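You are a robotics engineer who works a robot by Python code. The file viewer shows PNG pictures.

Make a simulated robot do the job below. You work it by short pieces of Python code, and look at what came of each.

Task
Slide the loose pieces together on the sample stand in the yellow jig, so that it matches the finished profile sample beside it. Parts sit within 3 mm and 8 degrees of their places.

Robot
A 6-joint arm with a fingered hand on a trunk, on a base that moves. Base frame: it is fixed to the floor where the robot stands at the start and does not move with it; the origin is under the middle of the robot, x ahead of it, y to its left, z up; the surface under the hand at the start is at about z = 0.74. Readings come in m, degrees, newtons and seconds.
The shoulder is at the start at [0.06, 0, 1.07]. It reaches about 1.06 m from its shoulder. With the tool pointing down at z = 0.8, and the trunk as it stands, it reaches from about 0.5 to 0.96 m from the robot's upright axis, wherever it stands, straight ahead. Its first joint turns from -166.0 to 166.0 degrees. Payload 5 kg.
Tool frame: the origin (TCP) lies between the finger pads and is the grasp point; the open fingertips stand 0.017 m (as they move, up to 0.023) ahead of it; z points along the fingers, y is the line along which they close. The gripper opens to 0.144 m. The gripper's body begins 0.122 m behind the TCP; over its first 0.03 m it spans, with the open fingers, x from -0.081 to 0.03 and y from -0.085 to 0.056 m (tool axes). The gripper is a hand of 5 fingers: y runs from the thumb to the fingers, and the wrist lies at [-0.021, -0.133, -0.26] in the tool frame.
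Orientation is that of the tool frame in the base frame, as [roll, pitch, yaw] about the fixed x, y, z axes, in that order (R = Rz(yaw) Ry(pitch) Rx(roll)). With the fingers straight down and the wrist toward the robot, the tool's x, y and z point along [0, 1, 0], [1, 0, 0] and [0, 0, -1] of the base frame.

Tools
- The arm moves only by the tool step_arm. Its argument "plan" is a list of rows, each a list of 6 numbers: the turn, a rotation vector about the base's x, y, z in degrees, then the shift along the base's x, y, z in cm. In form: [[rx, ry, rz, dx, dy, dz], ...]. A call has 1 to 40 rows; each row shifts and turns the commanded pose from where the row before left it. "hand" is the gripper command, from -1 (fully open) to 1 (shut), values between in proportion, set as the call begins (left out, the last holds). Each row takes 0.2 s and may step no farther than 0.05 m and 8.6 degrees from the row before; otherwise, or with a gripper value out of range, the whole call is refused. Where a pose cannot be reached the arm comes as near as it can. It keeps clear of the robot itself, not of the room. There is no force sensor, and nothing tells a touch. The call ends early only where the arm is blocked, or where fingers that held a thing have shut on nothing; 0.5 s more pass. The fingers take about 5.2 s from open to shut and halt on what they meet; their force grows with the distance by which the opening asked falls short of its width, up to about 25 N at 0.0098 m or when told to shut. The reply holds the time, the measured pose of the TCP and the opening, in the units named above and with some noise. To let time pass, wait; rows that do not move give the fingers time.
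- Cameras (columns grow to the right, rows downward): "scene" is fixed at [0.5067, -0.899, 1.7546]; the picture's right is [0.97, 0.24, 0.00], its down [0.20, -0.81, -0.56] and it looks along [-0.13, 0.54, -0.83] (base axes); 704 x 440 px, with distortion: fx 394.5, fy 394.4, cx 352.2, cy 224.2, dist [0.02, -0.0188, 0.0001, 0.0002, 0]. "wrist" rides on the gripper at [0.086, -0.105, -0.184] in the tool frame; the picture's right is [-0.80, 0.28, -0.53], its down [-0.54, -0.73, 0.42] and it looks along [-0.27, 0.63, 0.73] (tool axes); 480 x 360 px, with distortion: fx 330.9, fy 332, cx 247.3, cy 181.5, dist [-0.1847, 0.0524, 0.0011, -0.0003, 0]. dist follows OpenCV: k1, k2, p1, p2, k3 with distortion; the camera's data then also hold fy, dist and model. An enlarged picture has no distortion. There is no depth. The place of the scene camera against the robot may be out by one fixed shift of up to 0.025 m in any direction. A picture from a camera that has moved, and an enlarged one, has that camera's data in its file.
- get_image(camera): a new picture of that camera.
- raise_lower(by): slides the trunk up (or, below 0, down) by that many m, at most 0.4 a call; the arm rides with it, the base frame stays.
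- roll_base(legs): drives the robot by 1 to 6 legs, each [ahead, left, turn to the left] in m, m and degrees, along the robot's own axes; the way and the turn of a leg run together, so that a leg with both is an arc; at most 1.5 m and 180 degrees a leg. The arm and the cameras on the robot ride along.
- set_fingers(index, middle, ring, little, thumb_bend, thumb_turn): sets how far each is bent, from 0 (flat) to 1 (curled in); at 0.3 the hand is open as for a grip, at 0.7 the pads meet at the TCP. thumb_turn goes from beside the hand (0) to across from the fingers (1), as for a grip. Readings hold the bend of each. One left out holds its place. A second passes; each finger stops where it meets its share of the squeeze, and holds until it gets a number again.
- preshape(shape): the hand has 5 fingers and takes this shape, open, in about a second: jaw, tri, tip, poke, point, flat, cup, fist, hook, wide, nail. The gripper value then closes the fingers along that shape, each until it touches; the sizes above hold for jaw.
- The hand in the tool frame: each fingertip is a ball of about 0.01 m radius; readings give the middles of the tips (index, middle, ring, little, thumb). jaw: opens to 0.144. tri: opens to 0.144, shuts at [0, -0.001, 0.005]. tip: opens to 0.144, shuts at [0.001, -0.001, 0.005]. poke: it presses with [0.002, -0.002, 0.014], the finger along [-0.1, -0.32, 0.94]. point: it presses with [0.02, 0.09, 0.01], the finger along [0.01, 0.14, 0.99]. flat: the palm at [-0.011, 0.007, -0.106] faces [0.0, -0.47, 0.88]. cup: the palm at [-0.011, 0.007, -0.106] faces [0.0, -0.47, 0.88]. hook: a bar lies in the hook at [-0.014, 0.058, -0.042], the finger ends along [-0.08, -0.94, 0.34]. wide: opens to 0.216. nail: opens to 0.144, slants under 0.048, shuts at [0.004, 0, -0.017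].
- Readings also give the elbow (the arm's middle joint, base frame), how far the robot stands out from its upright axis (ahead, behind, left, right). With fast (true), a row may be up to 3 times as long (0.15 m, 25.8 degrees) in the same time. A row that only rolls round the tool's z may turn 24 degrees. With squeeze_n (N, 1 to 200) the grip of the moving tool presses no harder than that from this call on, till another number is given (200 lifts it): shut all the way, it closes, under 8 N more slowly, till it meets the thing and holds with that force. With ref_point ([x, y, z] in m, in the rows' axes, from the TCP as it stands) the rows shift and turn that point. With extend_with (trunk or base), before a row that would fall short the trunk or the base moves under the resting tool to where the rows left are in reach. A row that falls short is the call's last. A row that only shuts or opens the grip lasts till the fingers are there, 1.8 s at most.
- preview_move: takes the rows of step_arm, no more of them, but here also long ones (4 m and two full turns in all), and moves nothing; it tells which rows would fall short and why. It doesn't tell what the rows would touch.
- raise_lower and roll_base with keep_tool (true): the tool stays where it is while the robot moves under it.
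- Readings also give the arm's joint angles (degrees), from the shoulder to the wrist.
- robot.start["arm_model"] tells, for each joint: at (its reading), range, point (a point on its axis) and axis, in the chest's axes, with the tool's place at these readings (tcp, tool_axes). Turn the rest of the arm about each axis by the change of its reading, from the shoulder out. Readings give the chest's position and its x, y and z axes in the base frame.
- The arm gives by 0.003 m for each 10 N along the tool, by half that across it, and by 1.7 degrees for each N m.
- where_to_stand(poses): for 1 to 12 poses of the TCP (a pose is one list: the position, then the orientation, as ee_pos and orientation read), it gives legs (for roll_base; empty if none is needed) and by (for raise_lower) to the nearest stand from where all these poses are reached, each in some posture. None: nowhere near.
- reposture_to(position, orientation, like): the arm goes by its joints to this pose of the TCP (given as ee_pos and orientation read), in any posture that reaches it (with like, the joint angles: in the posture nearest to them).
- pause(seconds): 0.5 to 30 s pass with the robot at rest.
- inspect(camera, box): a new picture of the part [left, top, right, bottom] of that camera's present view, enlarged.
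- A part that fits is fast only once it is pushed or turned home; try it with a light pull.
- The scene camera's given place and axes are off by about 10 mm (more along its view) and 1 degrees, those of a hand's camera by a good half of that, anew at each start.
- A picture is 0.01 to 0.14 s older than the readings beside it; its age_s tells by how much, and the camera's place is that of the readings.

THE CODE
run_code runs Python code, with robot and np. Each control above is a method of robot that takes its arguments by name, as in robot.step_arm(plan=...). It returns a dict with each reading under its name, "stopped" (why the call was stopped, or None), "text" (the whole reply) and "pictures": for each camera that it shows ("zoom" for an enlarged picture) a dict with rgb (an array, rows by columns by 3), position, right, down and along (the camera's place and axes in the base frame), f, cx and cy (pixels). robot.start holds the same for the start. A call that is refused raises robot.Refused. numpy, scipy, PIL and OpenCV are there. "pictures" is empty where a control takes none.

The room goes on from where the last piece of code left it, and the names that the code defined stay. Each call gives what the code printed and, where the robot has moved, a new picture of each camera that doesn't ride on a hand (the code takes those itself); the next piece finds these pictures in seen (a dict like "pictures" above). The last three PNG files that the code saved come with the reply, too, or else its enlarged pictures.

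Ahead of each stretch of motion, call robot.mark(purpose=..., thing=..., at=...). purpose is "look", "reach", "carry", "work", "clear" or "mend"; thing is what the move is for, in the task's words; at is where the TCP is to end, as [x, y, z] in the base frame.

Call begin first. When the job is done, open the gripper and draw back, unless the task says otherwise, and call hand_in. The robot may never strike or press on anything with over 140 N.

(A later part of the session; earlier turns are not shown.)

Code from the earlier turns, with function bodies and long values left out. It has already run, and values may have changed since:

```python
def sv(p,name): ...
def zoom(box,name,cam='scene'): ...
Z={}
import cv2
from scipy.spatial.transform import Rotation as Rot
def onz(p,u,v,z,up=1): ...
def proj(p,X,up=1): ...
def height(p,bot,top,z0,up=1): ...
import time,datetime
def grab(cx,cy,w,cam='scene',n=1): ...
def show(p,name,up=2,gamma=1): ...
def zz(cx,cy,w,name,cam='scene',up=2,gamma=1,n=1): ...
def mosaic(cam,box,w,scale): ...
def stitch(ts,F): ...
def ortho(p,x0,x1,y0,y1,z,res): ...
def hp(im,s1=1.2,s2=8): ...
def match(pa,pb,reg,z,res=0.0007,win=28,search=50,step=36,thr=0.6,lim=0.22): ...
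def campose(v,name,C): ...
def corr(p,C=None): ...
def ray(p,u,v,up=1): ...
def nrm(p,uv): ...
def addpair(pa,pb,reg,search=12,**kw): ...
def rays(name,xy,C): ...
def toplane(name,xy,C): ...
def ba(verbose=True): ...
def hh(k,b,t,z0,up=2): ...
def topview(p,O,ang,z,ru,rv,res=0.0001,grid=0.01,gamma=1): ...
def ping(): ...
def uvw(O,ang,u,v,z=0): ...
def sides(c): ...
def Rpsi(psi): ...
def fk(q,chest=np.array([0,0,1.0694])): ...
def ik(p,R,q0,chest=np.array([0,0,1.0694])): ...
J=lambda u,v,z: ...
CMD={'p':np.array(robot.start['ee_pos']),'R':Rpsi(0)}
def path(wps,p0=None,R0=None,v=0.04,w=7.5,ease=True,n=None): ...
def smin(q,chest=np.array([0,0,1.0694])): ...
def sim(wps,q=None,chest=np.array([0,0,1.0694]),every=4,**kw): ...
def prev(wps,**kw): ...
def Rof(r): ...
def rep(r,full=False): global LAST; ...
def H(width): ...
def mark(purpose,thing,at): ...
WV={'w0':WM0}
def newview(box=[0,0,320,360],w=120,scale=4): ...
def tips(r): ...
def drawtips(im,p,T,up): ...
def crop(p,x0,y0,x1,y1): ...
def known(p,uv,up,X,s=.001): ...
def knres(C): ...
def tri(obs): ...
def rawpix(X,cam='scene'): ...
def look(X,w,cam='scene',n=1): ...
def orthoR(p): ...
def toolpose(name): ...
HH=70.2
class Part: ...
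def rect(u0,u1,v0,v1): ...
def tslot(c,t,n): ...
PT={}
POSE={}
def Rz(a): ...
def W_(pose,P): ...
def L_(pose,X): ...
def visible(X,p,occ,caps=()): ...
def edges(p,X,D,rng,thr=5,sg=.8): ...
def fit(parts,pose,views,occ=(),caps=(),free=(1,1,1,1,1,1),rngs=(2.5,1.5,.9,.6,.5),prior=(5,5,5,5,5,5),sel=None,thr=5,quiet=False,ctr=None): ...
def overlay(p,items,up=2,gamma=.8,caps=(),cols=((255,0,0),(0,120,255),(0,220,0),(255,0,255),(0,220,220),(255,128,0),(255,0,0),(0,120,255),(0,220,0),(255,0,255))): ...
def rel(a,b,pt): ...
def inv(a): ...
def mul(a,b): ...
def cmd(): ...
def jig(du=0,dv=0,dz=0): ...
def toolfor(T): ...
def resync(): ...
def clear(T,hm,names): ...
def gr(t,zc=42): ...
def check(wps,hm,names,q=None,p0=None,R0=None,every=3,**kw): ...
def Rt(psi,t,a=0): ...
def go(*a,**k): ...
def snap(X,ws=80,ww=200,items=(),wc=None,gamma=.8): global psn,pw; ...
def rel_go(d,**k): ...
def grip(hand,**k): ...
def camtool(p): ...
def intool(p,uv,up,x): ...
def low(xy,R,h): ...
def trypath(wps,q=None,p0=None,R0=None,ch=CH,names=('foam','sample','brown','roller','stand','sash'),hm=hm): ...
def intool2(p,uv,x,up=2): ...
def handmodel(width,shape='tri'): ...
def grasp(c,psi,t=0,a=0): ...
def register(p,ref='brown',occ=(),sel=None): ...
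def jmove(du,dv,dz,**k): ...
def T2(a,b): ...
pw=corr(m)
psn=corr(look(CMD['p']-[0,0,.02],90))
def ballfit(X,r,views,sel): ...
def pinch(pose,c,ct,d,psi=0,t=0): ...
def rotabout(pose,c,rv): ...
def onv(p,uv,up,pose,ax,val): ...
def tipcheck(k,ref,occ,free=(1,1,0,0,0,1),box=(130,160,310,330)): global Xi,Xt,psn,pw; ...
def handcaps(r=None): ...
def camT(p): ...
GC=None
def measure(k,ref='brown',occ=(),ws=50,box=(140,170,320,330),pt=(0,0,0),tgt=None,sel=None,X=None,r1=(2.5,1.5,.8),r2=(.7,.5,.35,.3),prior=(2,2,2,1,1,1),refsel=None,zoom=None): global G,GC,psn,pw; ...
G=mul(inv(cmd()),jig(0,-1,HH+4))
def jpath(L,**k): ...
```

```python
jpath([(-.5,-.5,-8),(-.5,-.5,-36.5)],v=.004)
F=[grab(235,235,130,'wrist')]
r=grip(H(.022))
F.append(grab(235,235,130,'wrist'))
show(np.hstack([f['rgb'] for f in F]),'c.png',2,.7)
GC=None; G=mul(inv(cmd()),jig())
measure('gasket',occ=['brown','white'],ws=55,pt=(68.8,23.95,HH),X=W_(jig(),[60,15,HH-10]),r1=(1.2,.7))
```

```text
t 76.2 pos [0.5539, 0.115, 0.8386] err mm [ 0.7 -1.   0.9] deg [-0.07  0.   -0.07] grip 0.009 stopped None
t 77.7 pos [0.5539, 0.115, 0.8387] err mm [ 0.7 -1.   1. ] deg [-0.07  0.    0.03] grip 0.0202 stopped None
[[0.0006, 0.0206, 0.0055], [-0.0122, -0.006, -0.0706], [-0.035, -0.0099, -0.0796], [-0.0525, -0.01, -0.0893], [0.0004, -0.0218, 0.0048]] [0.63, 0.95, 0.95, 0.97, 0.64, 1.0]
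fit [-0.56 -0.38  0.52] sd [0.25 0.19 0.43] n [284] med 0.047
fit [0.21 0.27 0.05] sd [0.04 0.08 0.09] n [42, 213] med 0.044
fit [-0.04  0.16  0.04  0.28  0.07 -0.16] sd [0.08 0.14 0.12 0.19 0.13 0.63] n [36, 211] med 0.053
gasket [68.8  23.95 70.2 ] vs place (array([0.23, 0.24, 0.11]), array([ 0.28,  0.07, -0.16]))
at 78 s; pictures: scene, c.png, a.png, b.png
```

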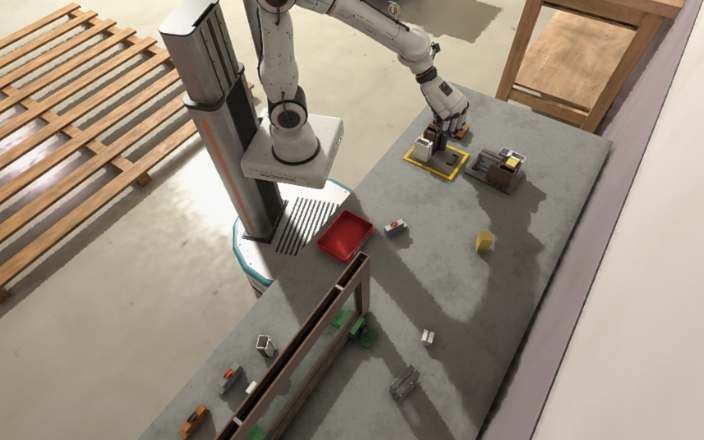

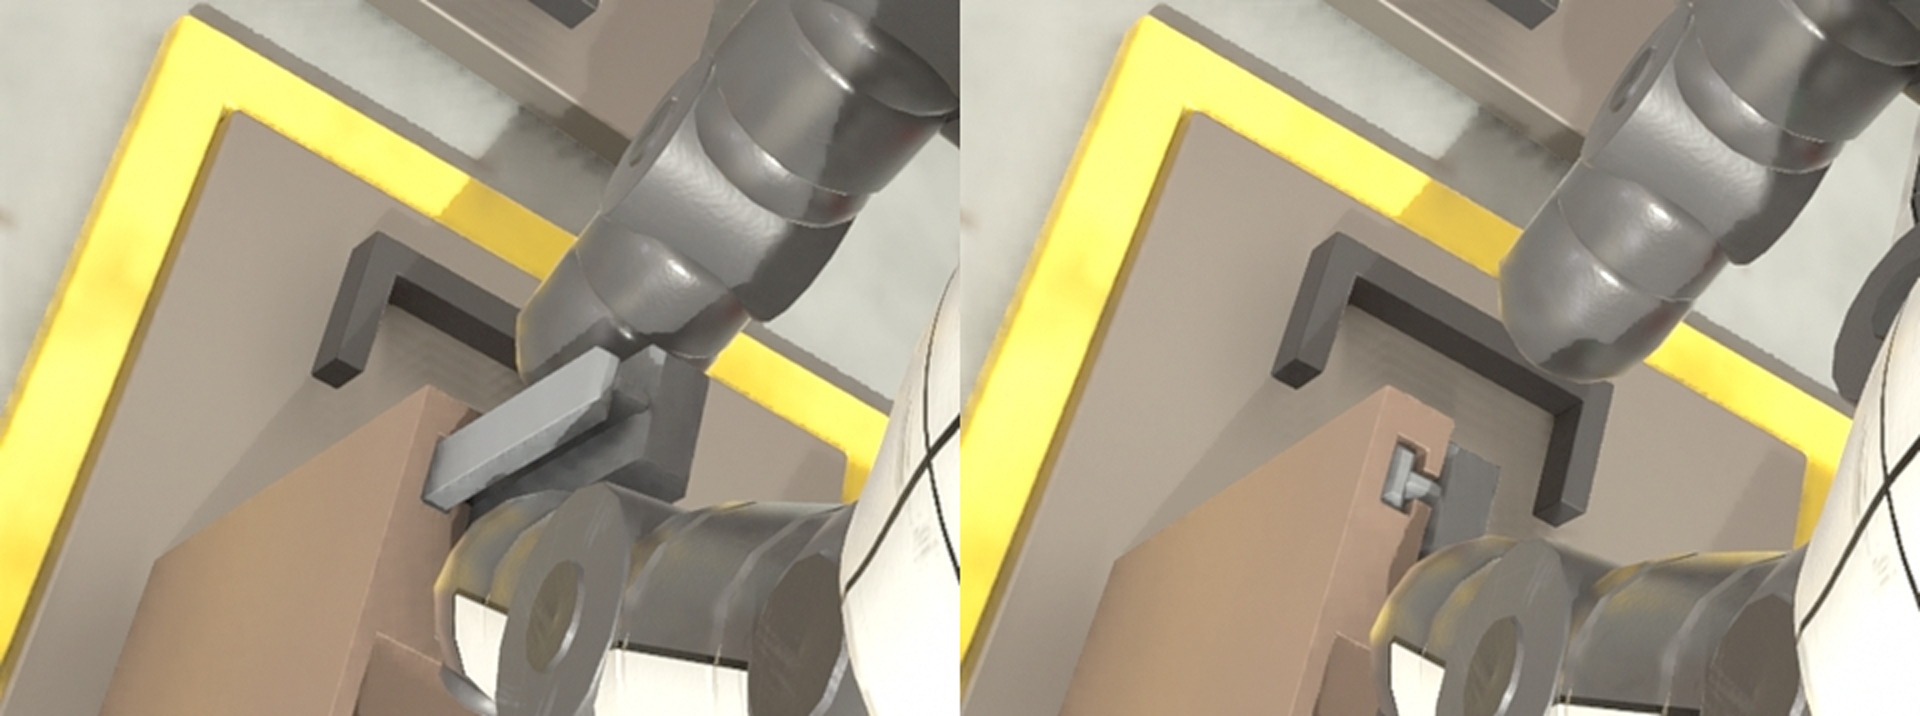

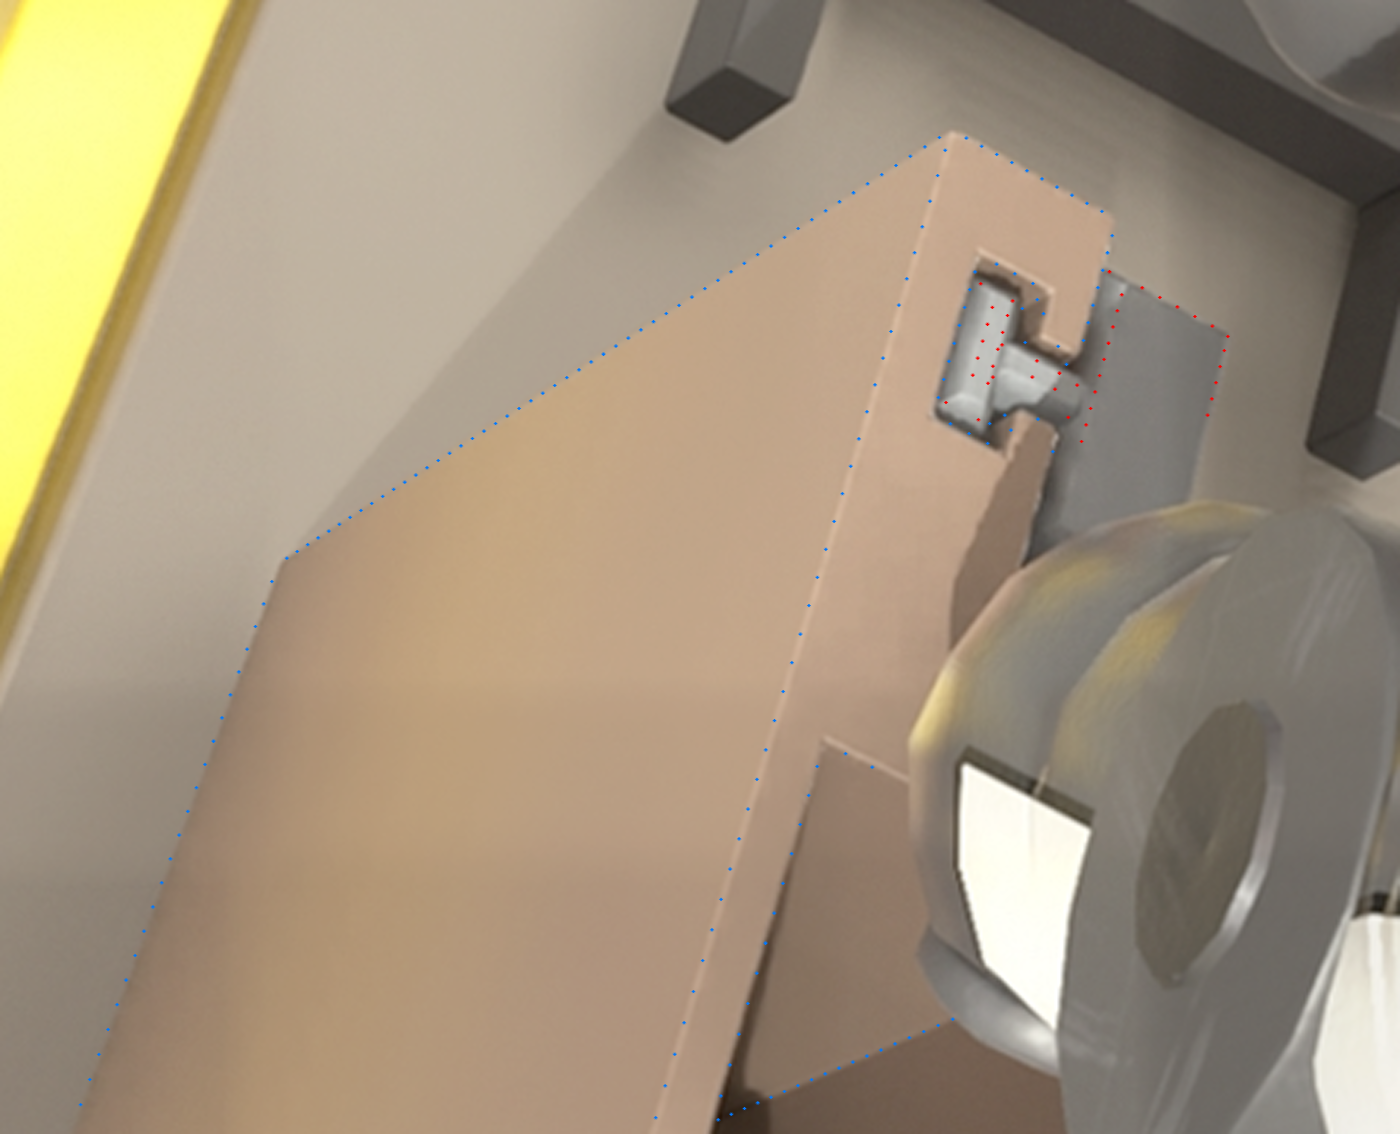

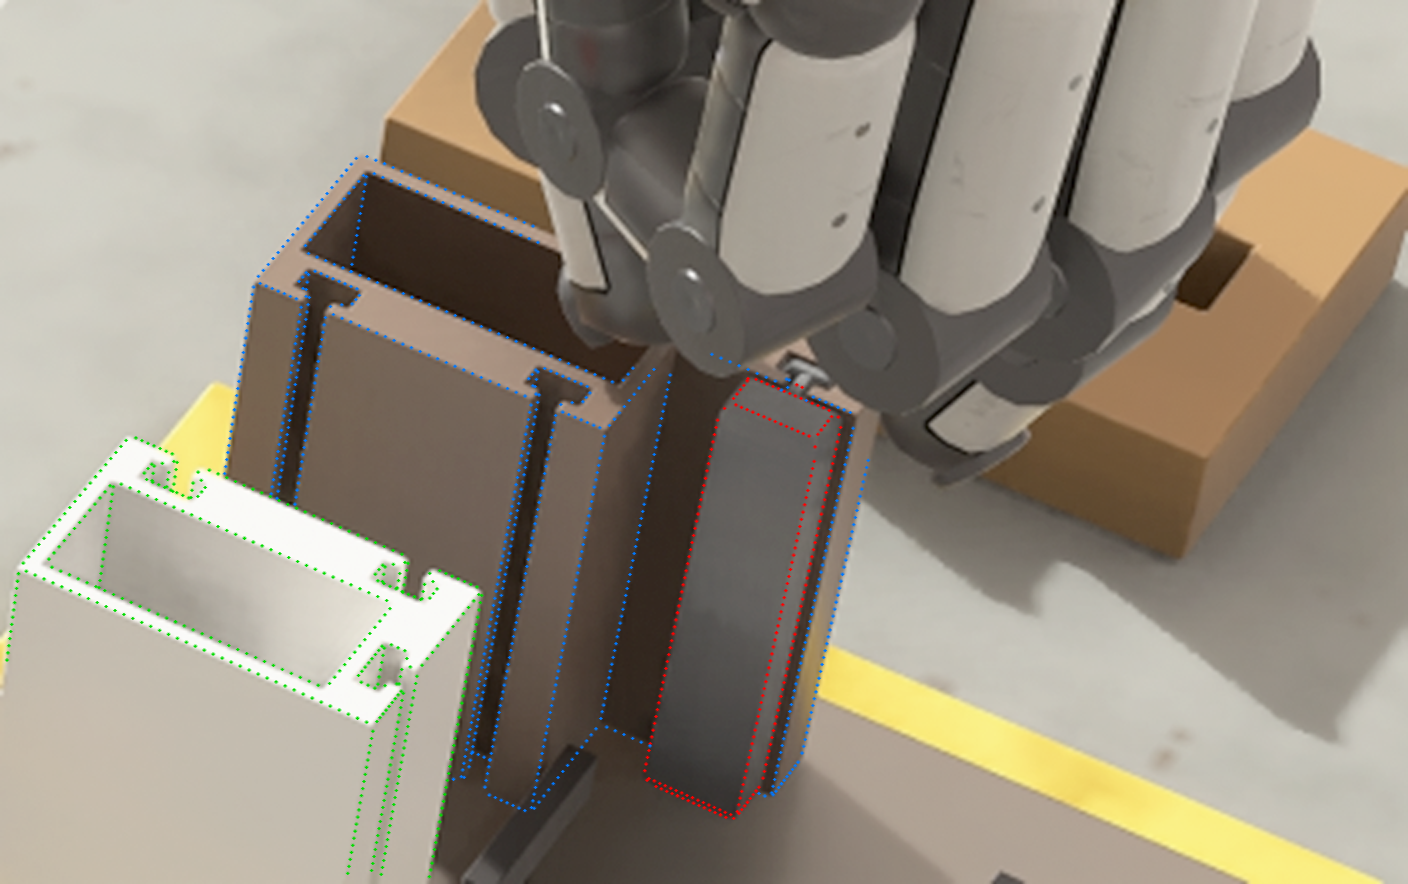

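```python
POSE['gasket']=jig(.2,.3,0)
for k in('strip1','strip2'): POSE[k]=fit('strip',POSE[k],[corr(WV['w6']),corr(Z['rack']),corr(Z['w5rack'])],['rack'],free=(1,1,0,0,0,1),rngs=(.8,.5,.4),sel=lambda P,D:P[:,2]>18)
RS={k:POSE[k] for k in('strip1','strip2')}
Tp=pinch(POSE['strip2'],[8.9,-17.05,HH-15],[1.4,.7,6.3],[1.1,24,.8]); print(clear(Tp,handmodel(.021,'tip'),['strip1']))
mark('reach','black strip (loose piece)',Tp[0])
wps=[(W_(jig(),[62,45,103]),None),(Tp[0]+[0,0,.042]-POSE['brown'][1][:,1]*.008,Tp[1]),(Tp[0]+[0,0,.028],None),Tp]
print(trypath(wps,names=('brown','strip1','strip2'),hm=handmodel(.021,'tip')))
r=go(wps,v=.013); print(r['fingertips'],r['bend'])
tipcheck('strip2','rack',['strip1','rack'])
```

```text
fit [-0.14  0.01  0.08] sd [0.03 0.09 0.07] n [139, 204, 199] med 0.103
fit [-0.12 -0.26 -0.09] sd [0.03 0.06 0.09] n [209, 214, 243] med 0.134
{'table': 48.3, 'strip1': -0.2}
(array([-37.,  12.,   0., 117., -66.,  50.,  85.]), np.float64(0.27), 6, {'strip1': -0.2, 'strip2': 5.8})
t 81.0 pos [0.563, 0.2372, 0.8056] err mm [0.  0.9 0.9] deg [-0.21 -0.12  0.25] grip 0.0202 stopped None
[[0.0006, 0.0206, 0.0055], [-0.012, -0.005, -0.0671], [-0.035, -0.0099, -0.0796], [-0.0525, -0.0114, -0.0877], [0.0004, -0.0218, 0.0048]] [0.63, 0.93, 0.95, 0.96, 0.64, 1.0]
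fit [-1.21 -0.34  0.86] sd [0.09 0.06 0.18] n [172] med 0.021
fit [0.06 0.24 0.2 ] sd [0.06 0.08 0.12] n [148, 109] med 0.046
in part [ 30.6 -17.1  55.7] [-13.  -16.1  55.2] by readings [[29.6, -17.8, 56.7], [-12.8, -16.1, 55.9]] cmd frame [ 2.6 22.4  6.5] [  1.5 -21.2   5.6]
at 81 s; pictures: scene, a.png, b.png
```

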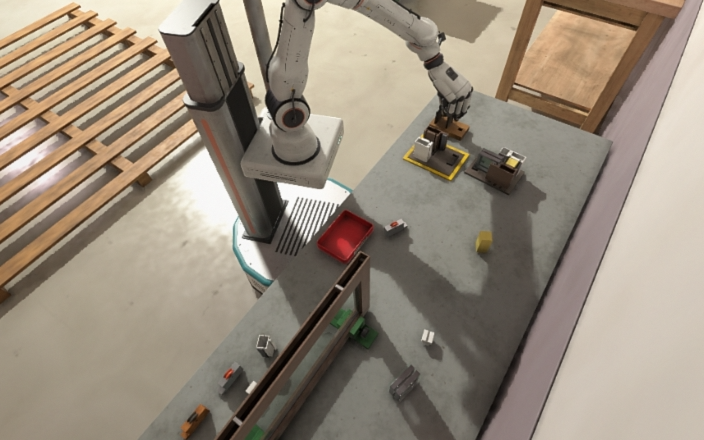

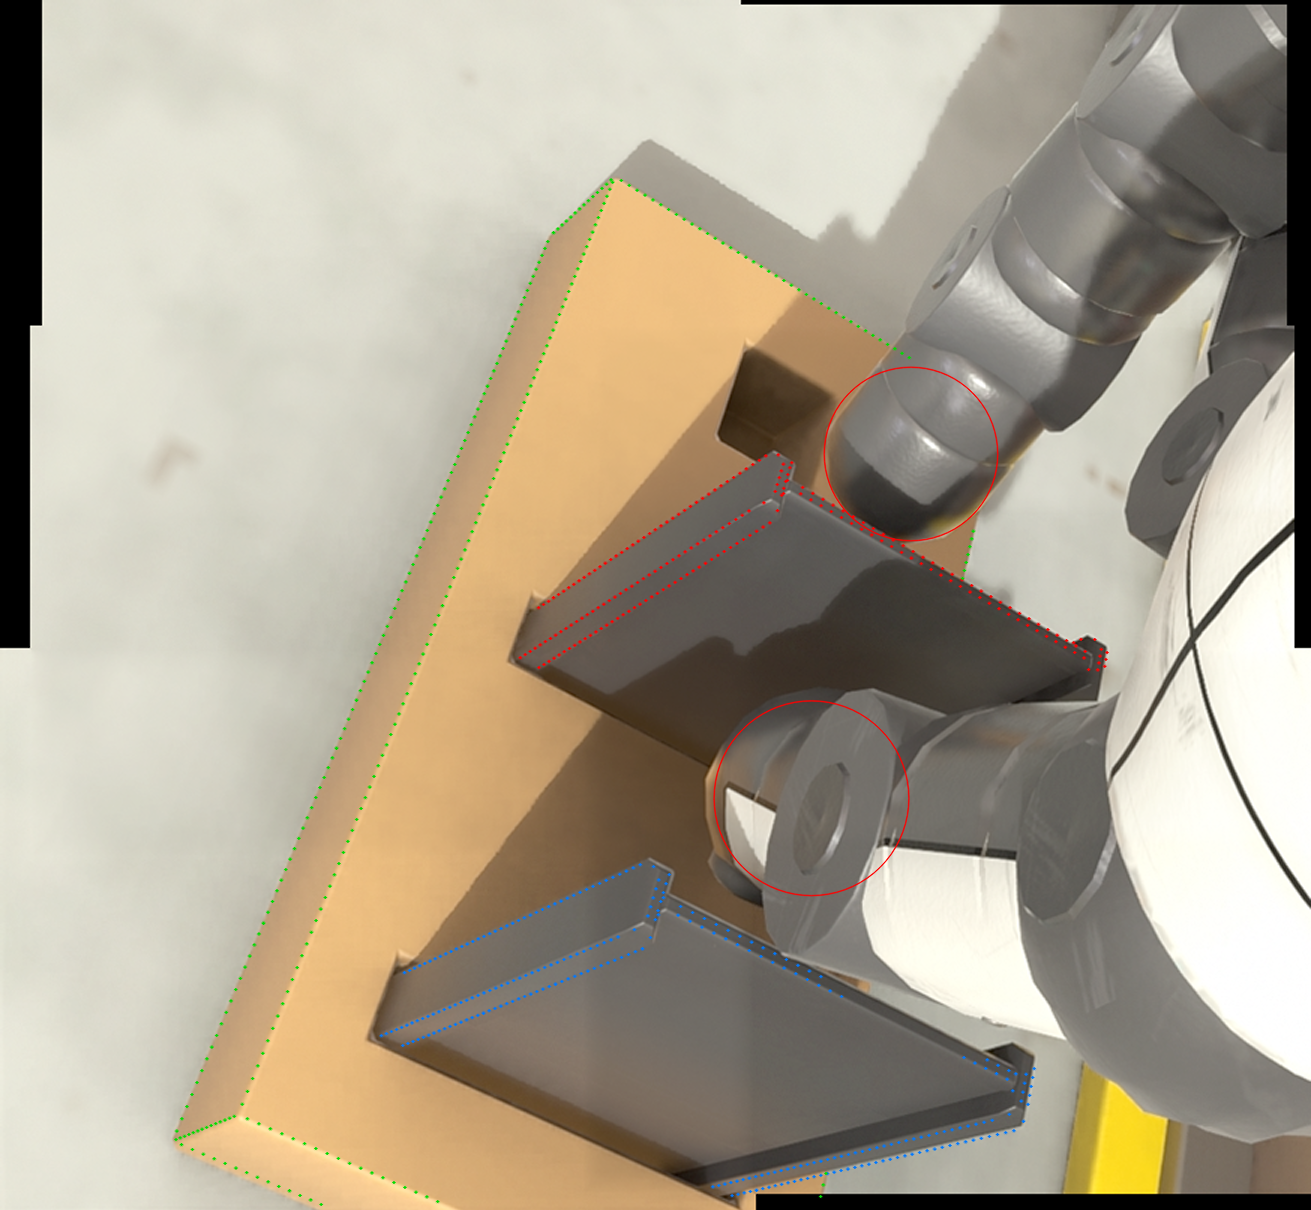

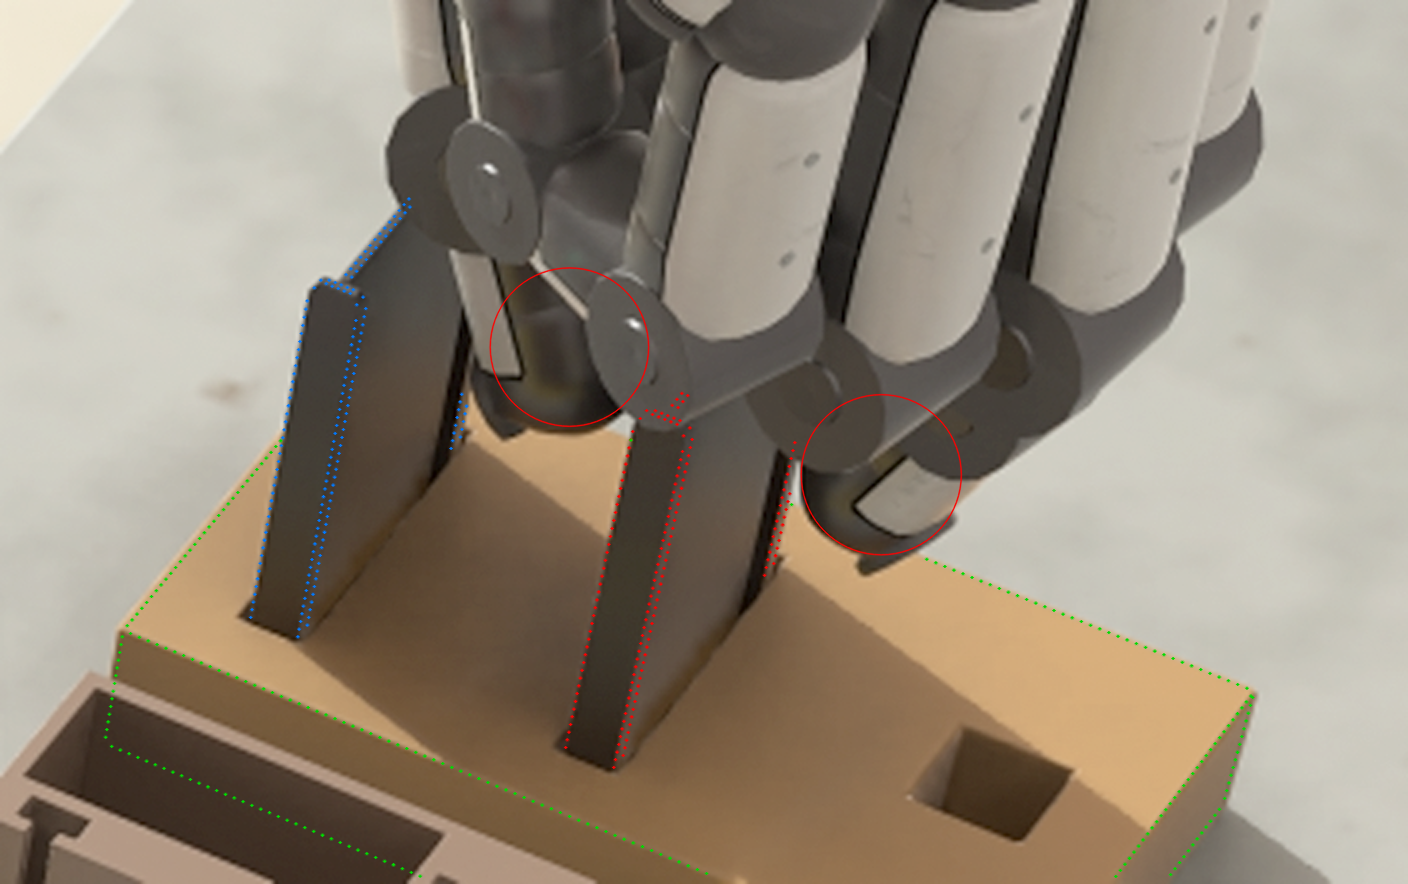

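```python
grip(1,squeeze_n=5)
F=[grab(235,235,130,'wrist')]
G=mul(inv(cmd()),POSE['strip2'])
mark('carry','black strip (loose piece)',toolfor(jig(33.9,0,HH))[0])
r=rel_go([0,0,11],v=.003); print(r['fingertips'],r['bend'])
F.append(grab(235,235,130,'wrist'))
POSE['strip2']=mul(cmd(),G)
tipcheck('strip2','rack',['strip1','rack'],free=(1,)*6); print(rel(POSE['strip2'],RS['strip2'],np.array([8.9,-17,0])))
show(np.hstack([f['rgb'] for f in F]),'c.png',2,.7)
```

```text
t 82.5 pos [0.5629, 0.2374, 0.8056] err mm [-0.1  1.1  0.9] deg [-0.21 -0.12  0.25] grip 0.0 stopped None
[[0.0021, 0.0068, 0.0063], [-0.0116, -0.0064, -0.0741], [-0.0345, -0.0098, -0.0848], [-0.0515, -0.0093, -0.0936], [-0.0011, -0.0119, 0.0046]] [0.68, 0.96, 0.98, 0.99, 0.7, 1.0]
t 83.8 pos [0.5636, 0.2366, 0.8149] err mm [ 0.6  0.3 -0.8] deg [-0.21 -0.12  0.25] grip 0.0 stopped None
[[0.0021, 0.0068, 0.0063], [-0.0122, -0.0047, -0.0806], [-0.0365, -0.0077, -0.0918], [-0.0518, -0.0088, -0.0984], [-0.0011, -0.0119, 0.0046]] [0.68, 1.0, 1.0, 1.0, 0.7, 1.0]
fit [-1.08 -0.3   0.92] sd [0.11 0.07 0.19] n [190] med 0.062
fit [-1.17  1.13 -0.89  1.48 -1.58  0.28] sd [0.12 0.18 0.2  0.26 0.16 0.17] n [79, 128] med 0.041
in part [ 17.7 -16.5  54.3] [ -1.3 -16.8  61.3] by readings [[18.3, -16.6, 54.3], [-0.5, -18.8, 55.9]] cmd frame [3.1 7.6 8.1] [  1.6 -11.3   1. ]
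(array([-0.25,  2.18, 10.14]), array([ 1.48, -1.58,  0.48]))
at 84 s; pictures: scene, a.png, b.png, c.png
```

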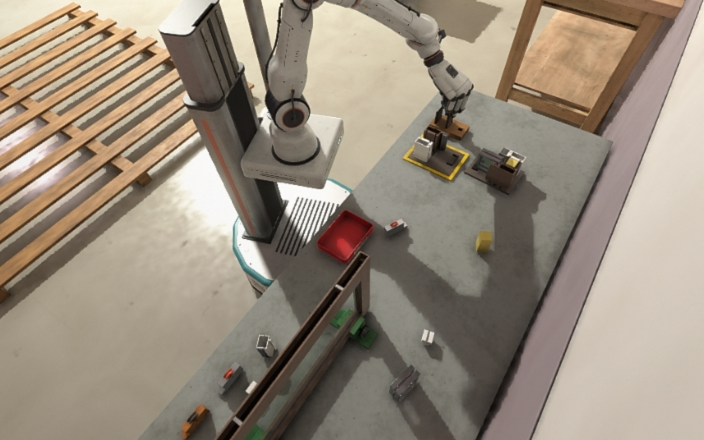

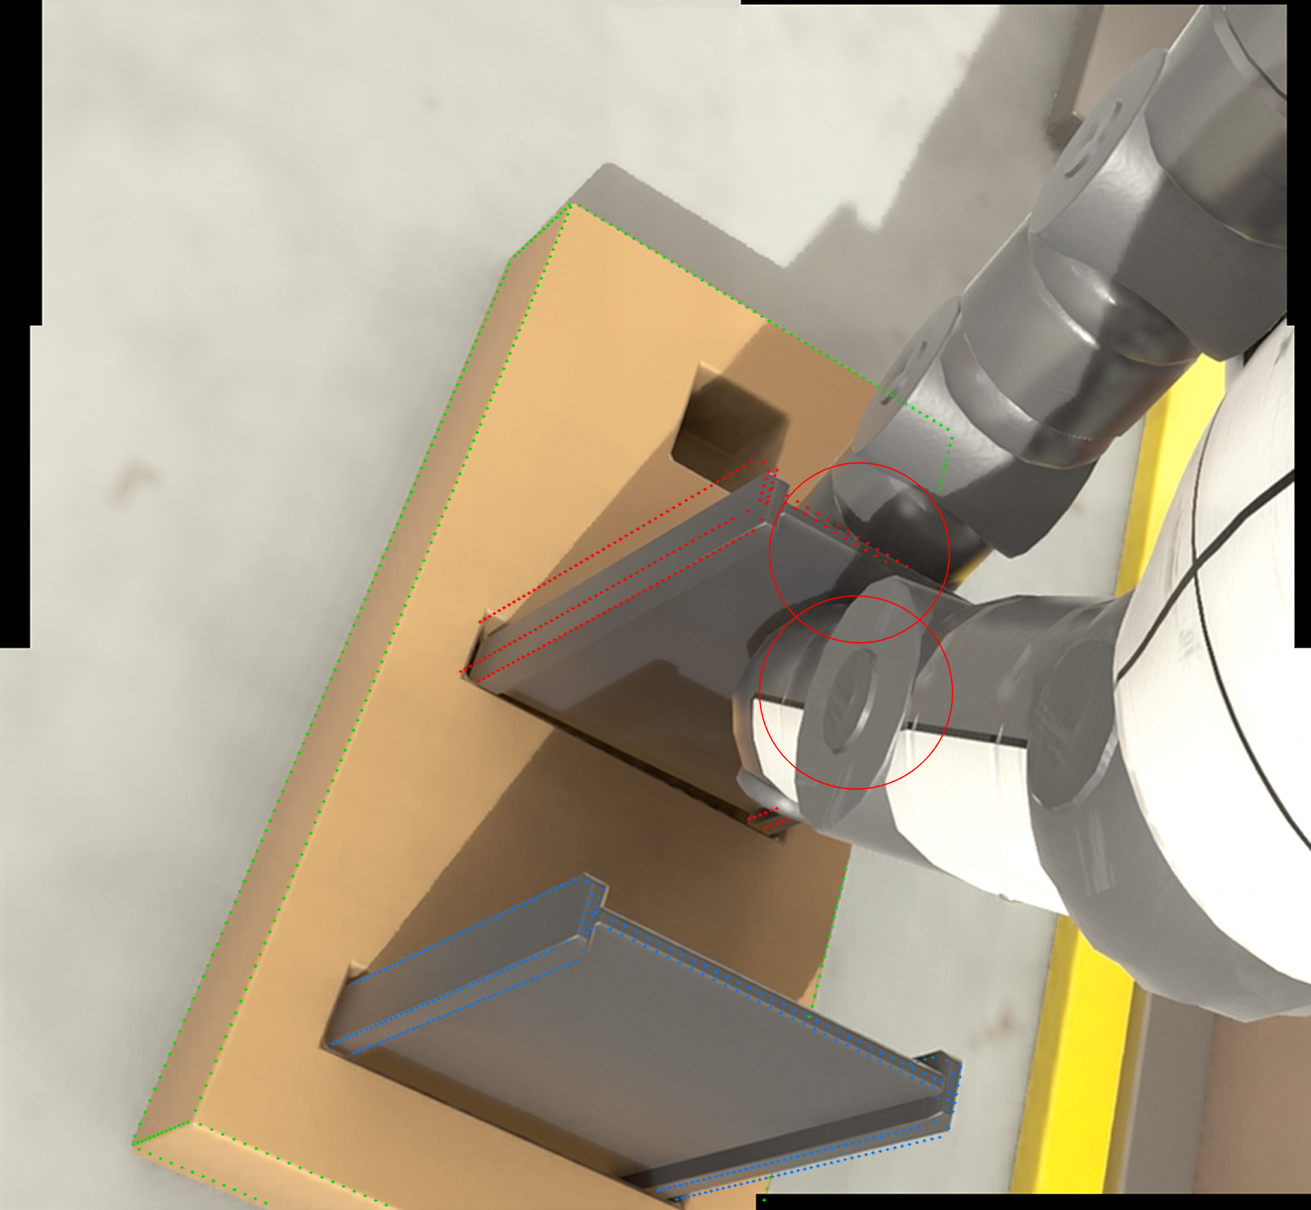

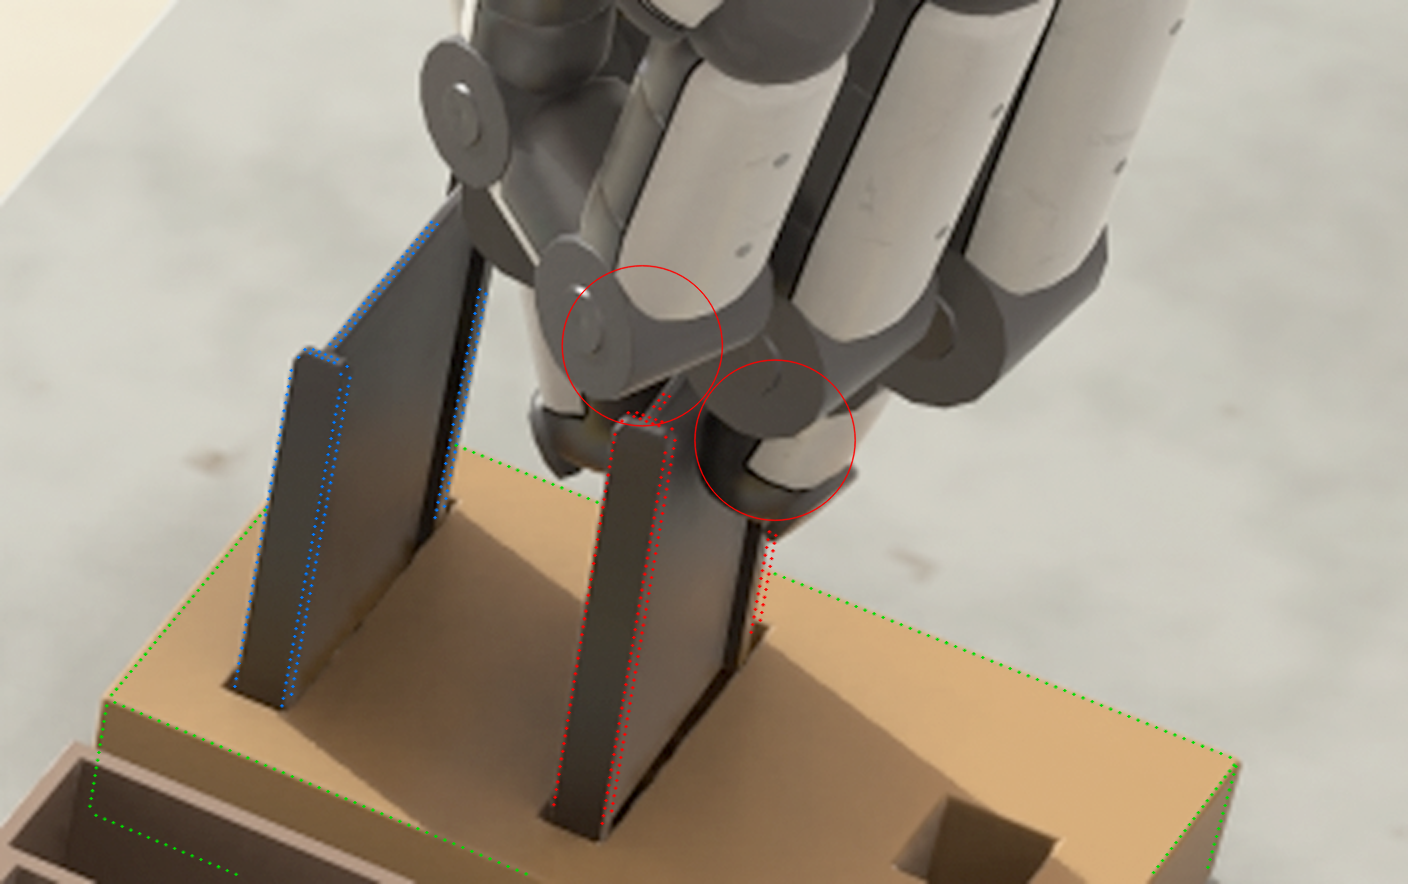

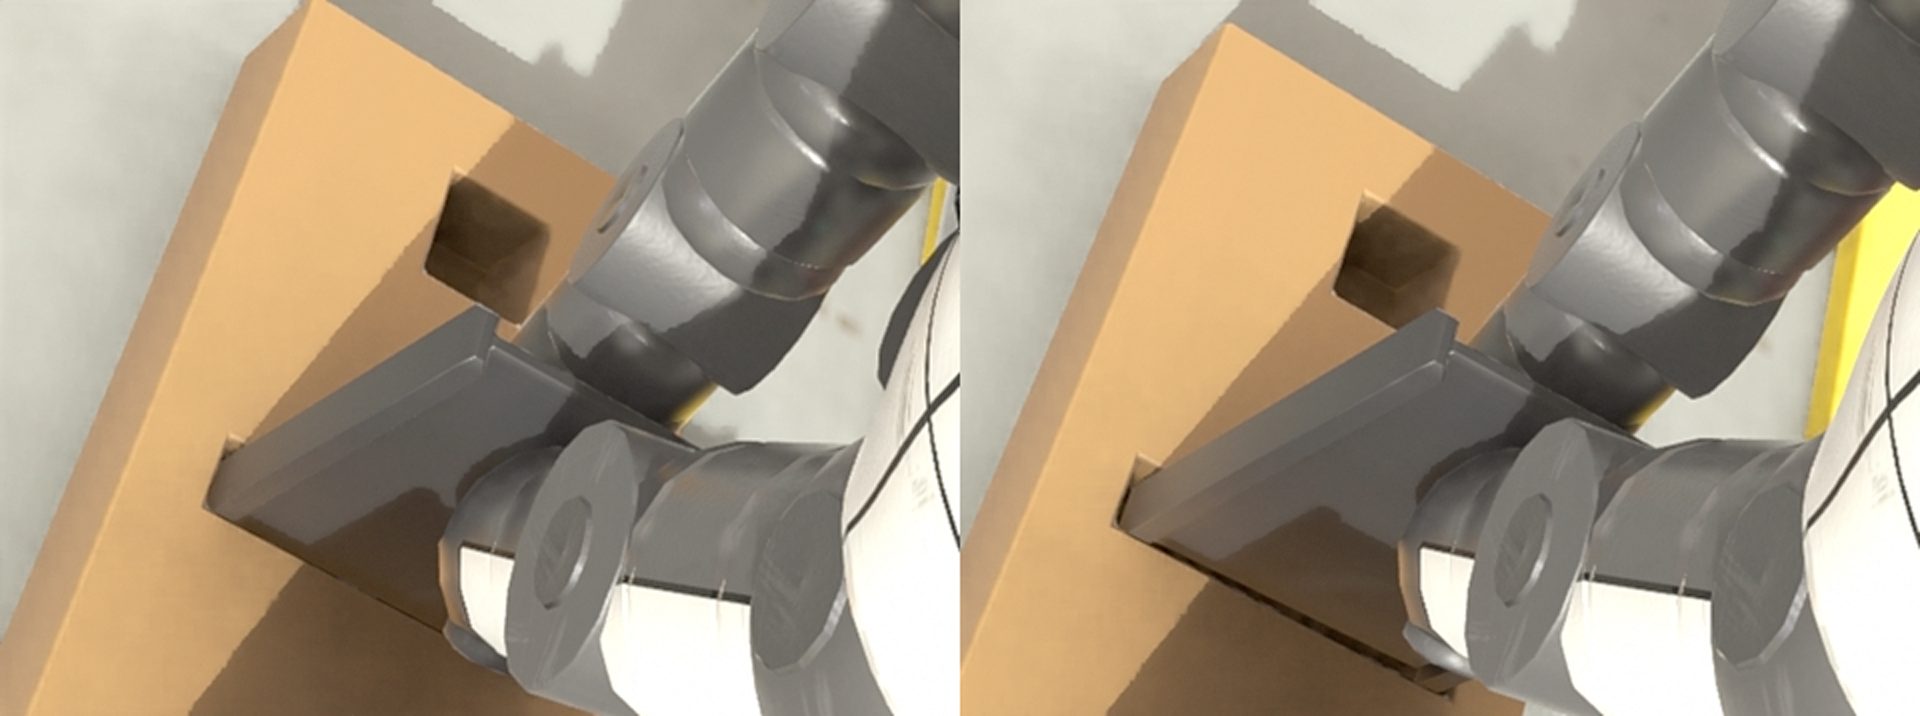

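```python
P=rotabout((RS['strip2'][0]+[0,0,.0105],RS['strip2'][1]),[8.9,-17,5],[0,-2.3,0])
P=fit('strip',P,[pw,psn],['rack'],handcaps(),rngs=(1,.7,.5,.3),prior=(2,2,2,1,1,1),thr=3); print(rel(P,RS['strip2'],np.array([8.9,-17,0])))
POSE['strip2']=P; G=mul(inv(cmd()),P); GC=mul(inv(camT(pw)),P)
DU=33.9
wps=[(CMD['p']+[0,0,.02],None),toolfor(jig(DU-4,100,HH+6)),toolfor(jig(DU,12,HH+16)),toolfor(jig(DU,0,HH+13)),toolfor(jig(DU,0,HH+6))]
print(trypath(wps,names=('brown','white','strip1'),hm=handmodel(.0,'tip')))
go(wps,v=.014,hold=1)
SP=[(8.9,4.05,0),(8.9,-38.15,0)]
measure('strip2',occ=['brown','white'],ws=50,pt=SP,tgt=jig(DU),X=W_(jig(),[40,-15,HH+20]),box=(140,170,330,350))
```

```text
fit [-0.06  1.35 -0.45  1.41  0.68  0.47] sd [0.14 0.2  0.18 0.25 0.17 0.19] n [83, 131] med 0.055
(array([-0.22,  2.12, 10.05]), array([ 1.4 , -1.62,  0.5 ]))
(array([-22., -10.,   0., 128., -54.,  50.,  59.]), np.float64(0.3), 8, {})
t 87.3 pos [0.5183, 0.0927, 0.8868] err mm [ 0.4 -0.1 -0.1] deg [-0.43 -0.07  0.04] grip 0.0 stopped None
fit [ 1.12 -1.02 -0.23] sd [0.07 0.06 0.2 ] n [600] med 0.05
fit [-0.35  0.23 -1.39] sd [0.08 0.12 0.17] n [122, 140] med 0.349
fit [ 0.11 -0.33 -0.55 -0.22  1.68  0.25] sd [0.1  0.11 0.18 0.16 0.15 0.23] n [90, 149] med 0.104
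strip2 [8.9  4.05 0.  ] vs place (array([-2.68,  0.77, 76.16]), array([-0.5 ,  1.78, -0.14]))
strip2 [  8.9  -38.15   0.  ] vs place (array([-2.78,  0.77, 76.53]), array([-0.5 ,  1.78, -0.14]))
at 87 s; pictures: scene, a.png, b.png
```

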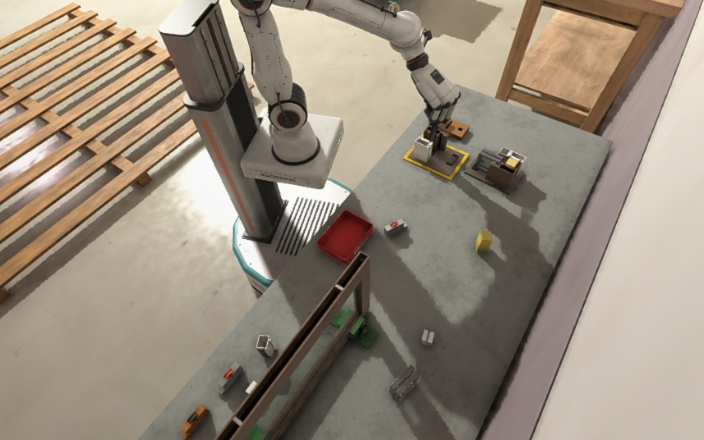

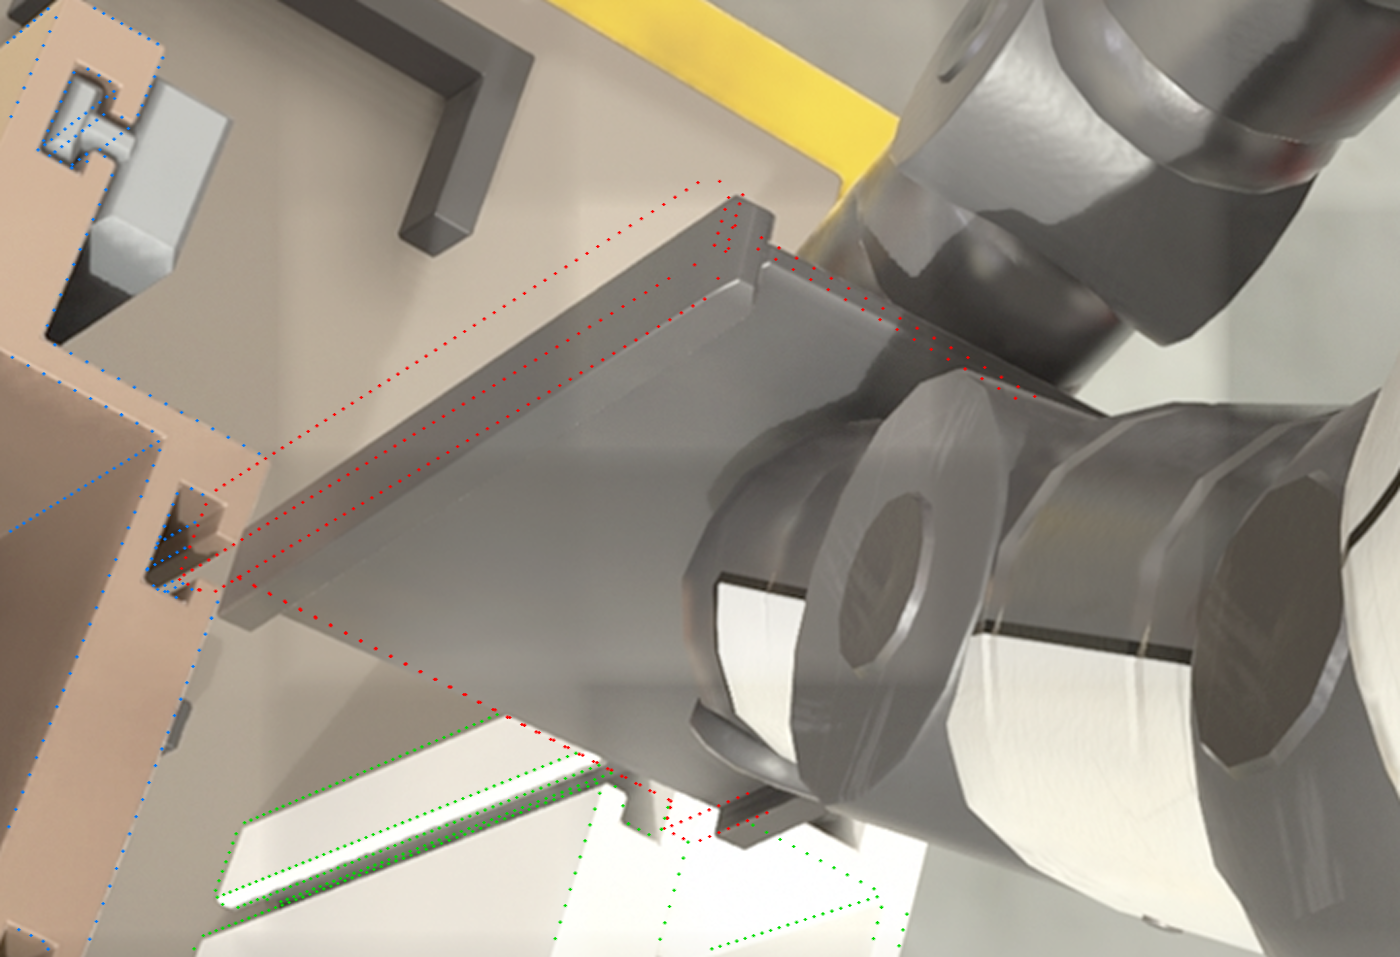

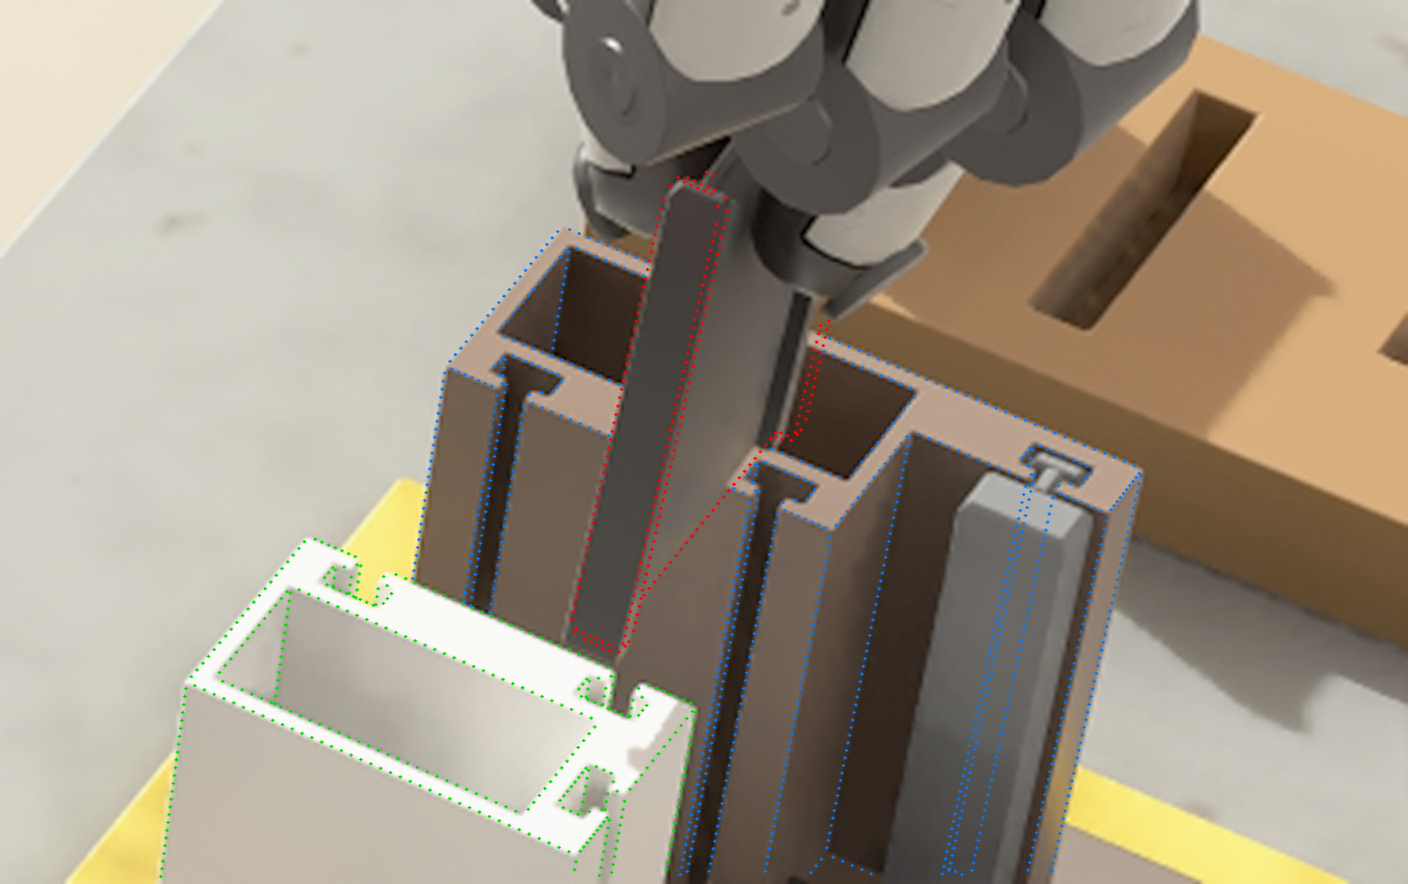

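```python
def search(kk,pose,views,occ=(),caps=(),sig=(2.5,2.5,2,2,2,2),sel=None,seed=0):
    rng=np.random.default_rng(seed); P,D=PT[kk].samples(1.2)
    if sel is not None: k=sel(P,D); P,D=P[k],D[k]
    c=P.mean(0); c0=W_(pose,c); X=W_(pose,P); V=[]
    for p in views:
        ok=visible(X,p,[(PT[kk],pose)]+[(PT[k.rstrip('12')],POSE[k]) for k in occ],caps)
        if ok.sum()<3: continue
        uv=proj(p,X[ok]); t=proj(p,X[ok]+D[ok]@pose[1].T*1e-4)-uv; t/=np.linalg.norm(t,axis=1)[:,None]; sc=p['f']/((c0-p['position'])@p['along'])*1e-3
        g=cv2.GaussianBlur(255*(p['rgb'].astype(np.float32)/255)**.7,(0,0),.9); gx=cv2.Sobel(g,-1,1,0)/8; gy=cv2.Sobel(g,-1,0,1)/8
        b=(np.arctan2(t[:,0],-t[:,1])/np.pi*12).round().astype(int)%12; mag=np.sqrt((gx**2+gy**2).sum(2))+1e-3
        maps=[]
        for j in range(12):
            if not(b==j).any(): maps.append(np.zeros_like(mag)); continue
            a=np.linalg.norm(gx*np.float32(np.cos(j*np.pi/12))+gy*np.float32(np.sin(j*np.pi/12)),axis=2); maps.append((a/(a+4))*(a/mag)**8)
        V.append((p,(P[ok]-c)*1e-3,b,maps,sc))
    def score(Y,M):
        Rm=pose[1]@Rot.from_rotvec(np.radians(Y[:,3:])).as_matrix(); T=c0+Y[:,:3]@pose[1].T*1e-3; s=0
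        for (p,Q,b,_,sc),m in zip(V,M):
            uv=proj(p,(np.einsum('nij,mj->nmi',Rm,Q)+T[:,None]).reshape(-1,3)).round().astype(int).reshape(len(Y),-1,2)
            s=s+m[b[None],uv[...,1].clip(0,m.shape[1]-1),uv[...,0].clip(0,m.shape[2]-1)].sum(1)
        return s
    Y=rng.normal(size=(12000,6))*sig
    for bl,st in((.7,.3),(.5,.2),(.35,.14),(.25,.1),(.15,.06),(.1,.04)):
        M=[np.array([cv2.GaussianBlur(m,(0,0),max(.3,bl*v[4])) for m in v[3]]) for v in V]
        for it in range(2):
            s=score(Y,M); E=Y[np.argsort(-s)[:150]]; Y=np.vstack([E,np.repeat(E,30,0)+rng.normal(size=(4500,6))*np.array(sig)*st])
    y=E[0]; R=pose[1]@Rot.from_rotvec(np.radians(y[3:])).as_matrix(); print('search',y.round(2),round(float(s.max()/sum(len(v[1]) for v in V)),3))
    return (c0+pose[1]@y[:3]*1e-3-R@c*1e-3,R)
def measure(k,ref='brown',occ=(),ws=50,box=(140,170,320,330),pt=(0,0,0),tgt=None,sel=None,X=None,sig=(2.5,2.5,2,2,2,2),r2=(.5,.35,.3),prior=(2,2,2,1,1,1),refsel=None,new=True):
    global pw,psn,G,GC
    kk=k.rstrip('12'); POSE[k]=mul(cmd(),G)
    if new:
        m=mosaic('wrist',box,80,6); psn=corr(look(W_(POSE[k],PT[kk].samples()[0].mean(0)) if X is None else X,ws,n=3)); pw=register(corr(m),ref,[k]+[o for o in occ if o not in ref],sel=refsel)
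    if GC is not None: POSE[k]=mul(camT(pw),GC)
    caps=[(c+pw['shift'],r) for c,r in handcaps()]
    POSE[k]=search(kk,POSE[k],[pw,psn],occ,caps,sig,sel)
    POSE[k]=fit(kk,POSE[k],[pw,psn],occ,caps,sel=sel,rngs=r2,prior=prior,thr=3); G=mul(inv(cmd()),POSE[k]); GC=mul(inv(camT(pw)),POSE[k])
    for q in np.atleast_2d(pt): print(k,q,'vs place',rel(POSE[k],tgt or jig(),np.array(q,float)))
    uv=proj(pw,W_(POSE[k],np.array(PT[kk].E).reshape(-1,3))); c=crop(pw,*(uv.min(0)-90),*(uv.max(0)+60)); up=1400/max(c['rgb'].shape[:2])
    show(overlay(c,[k,*occ],up,caps=caps,gamma=.7),'a.png',1); show(overlay(psn,[k,*occ],caps=caps,gamma=.7),'b.png',1)
ping(); t=time.time()
measure('strip2',occ=['brown','white','gasket'],pt=SP,tgt=jig(DU),new=False); print(time.time()-t)
P=fit('white',POSE['white'],[pw,psn],['strip2','brown'],handcaps(),free=(1,1,0,0,0,1),rngs=(.6,.4)); print([rel(P,jig(),np.array([u,-38.15,HH]))[0] for u in(8.9,42.8)])
```

```text
search [ 0.13 -2.84 -0.03 -1.62  0.31  2.61] 0.546
fit [-0.06  0.14  0.26  0.03  0.07  0.25] sd [0.05 0.07 0.12 0.15 0.1  0.11] n [234, 194] med 0.052
strip2 [8.9  4.05 0.  ] vs place (array([-3.87, -2.84, 75.89]), array([-2.04,  2.18,  2.74]))
strip2 [  8.9  -38.15   0.  ] vs place (array([-1.83, -2.77, 77.36]), array([-2.04,  2.18,  2.74]))
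6.129410266876221
fit [-0.18 -0.23 -0.38] sd [0.03 0.03 0.08] n [807, 362] med 0.097
[array([0.25, 0.05, 0.  ]), array([ 0.25, -0.32,  0.  ])]
at 87 s; pictures: a.png, b.png
```

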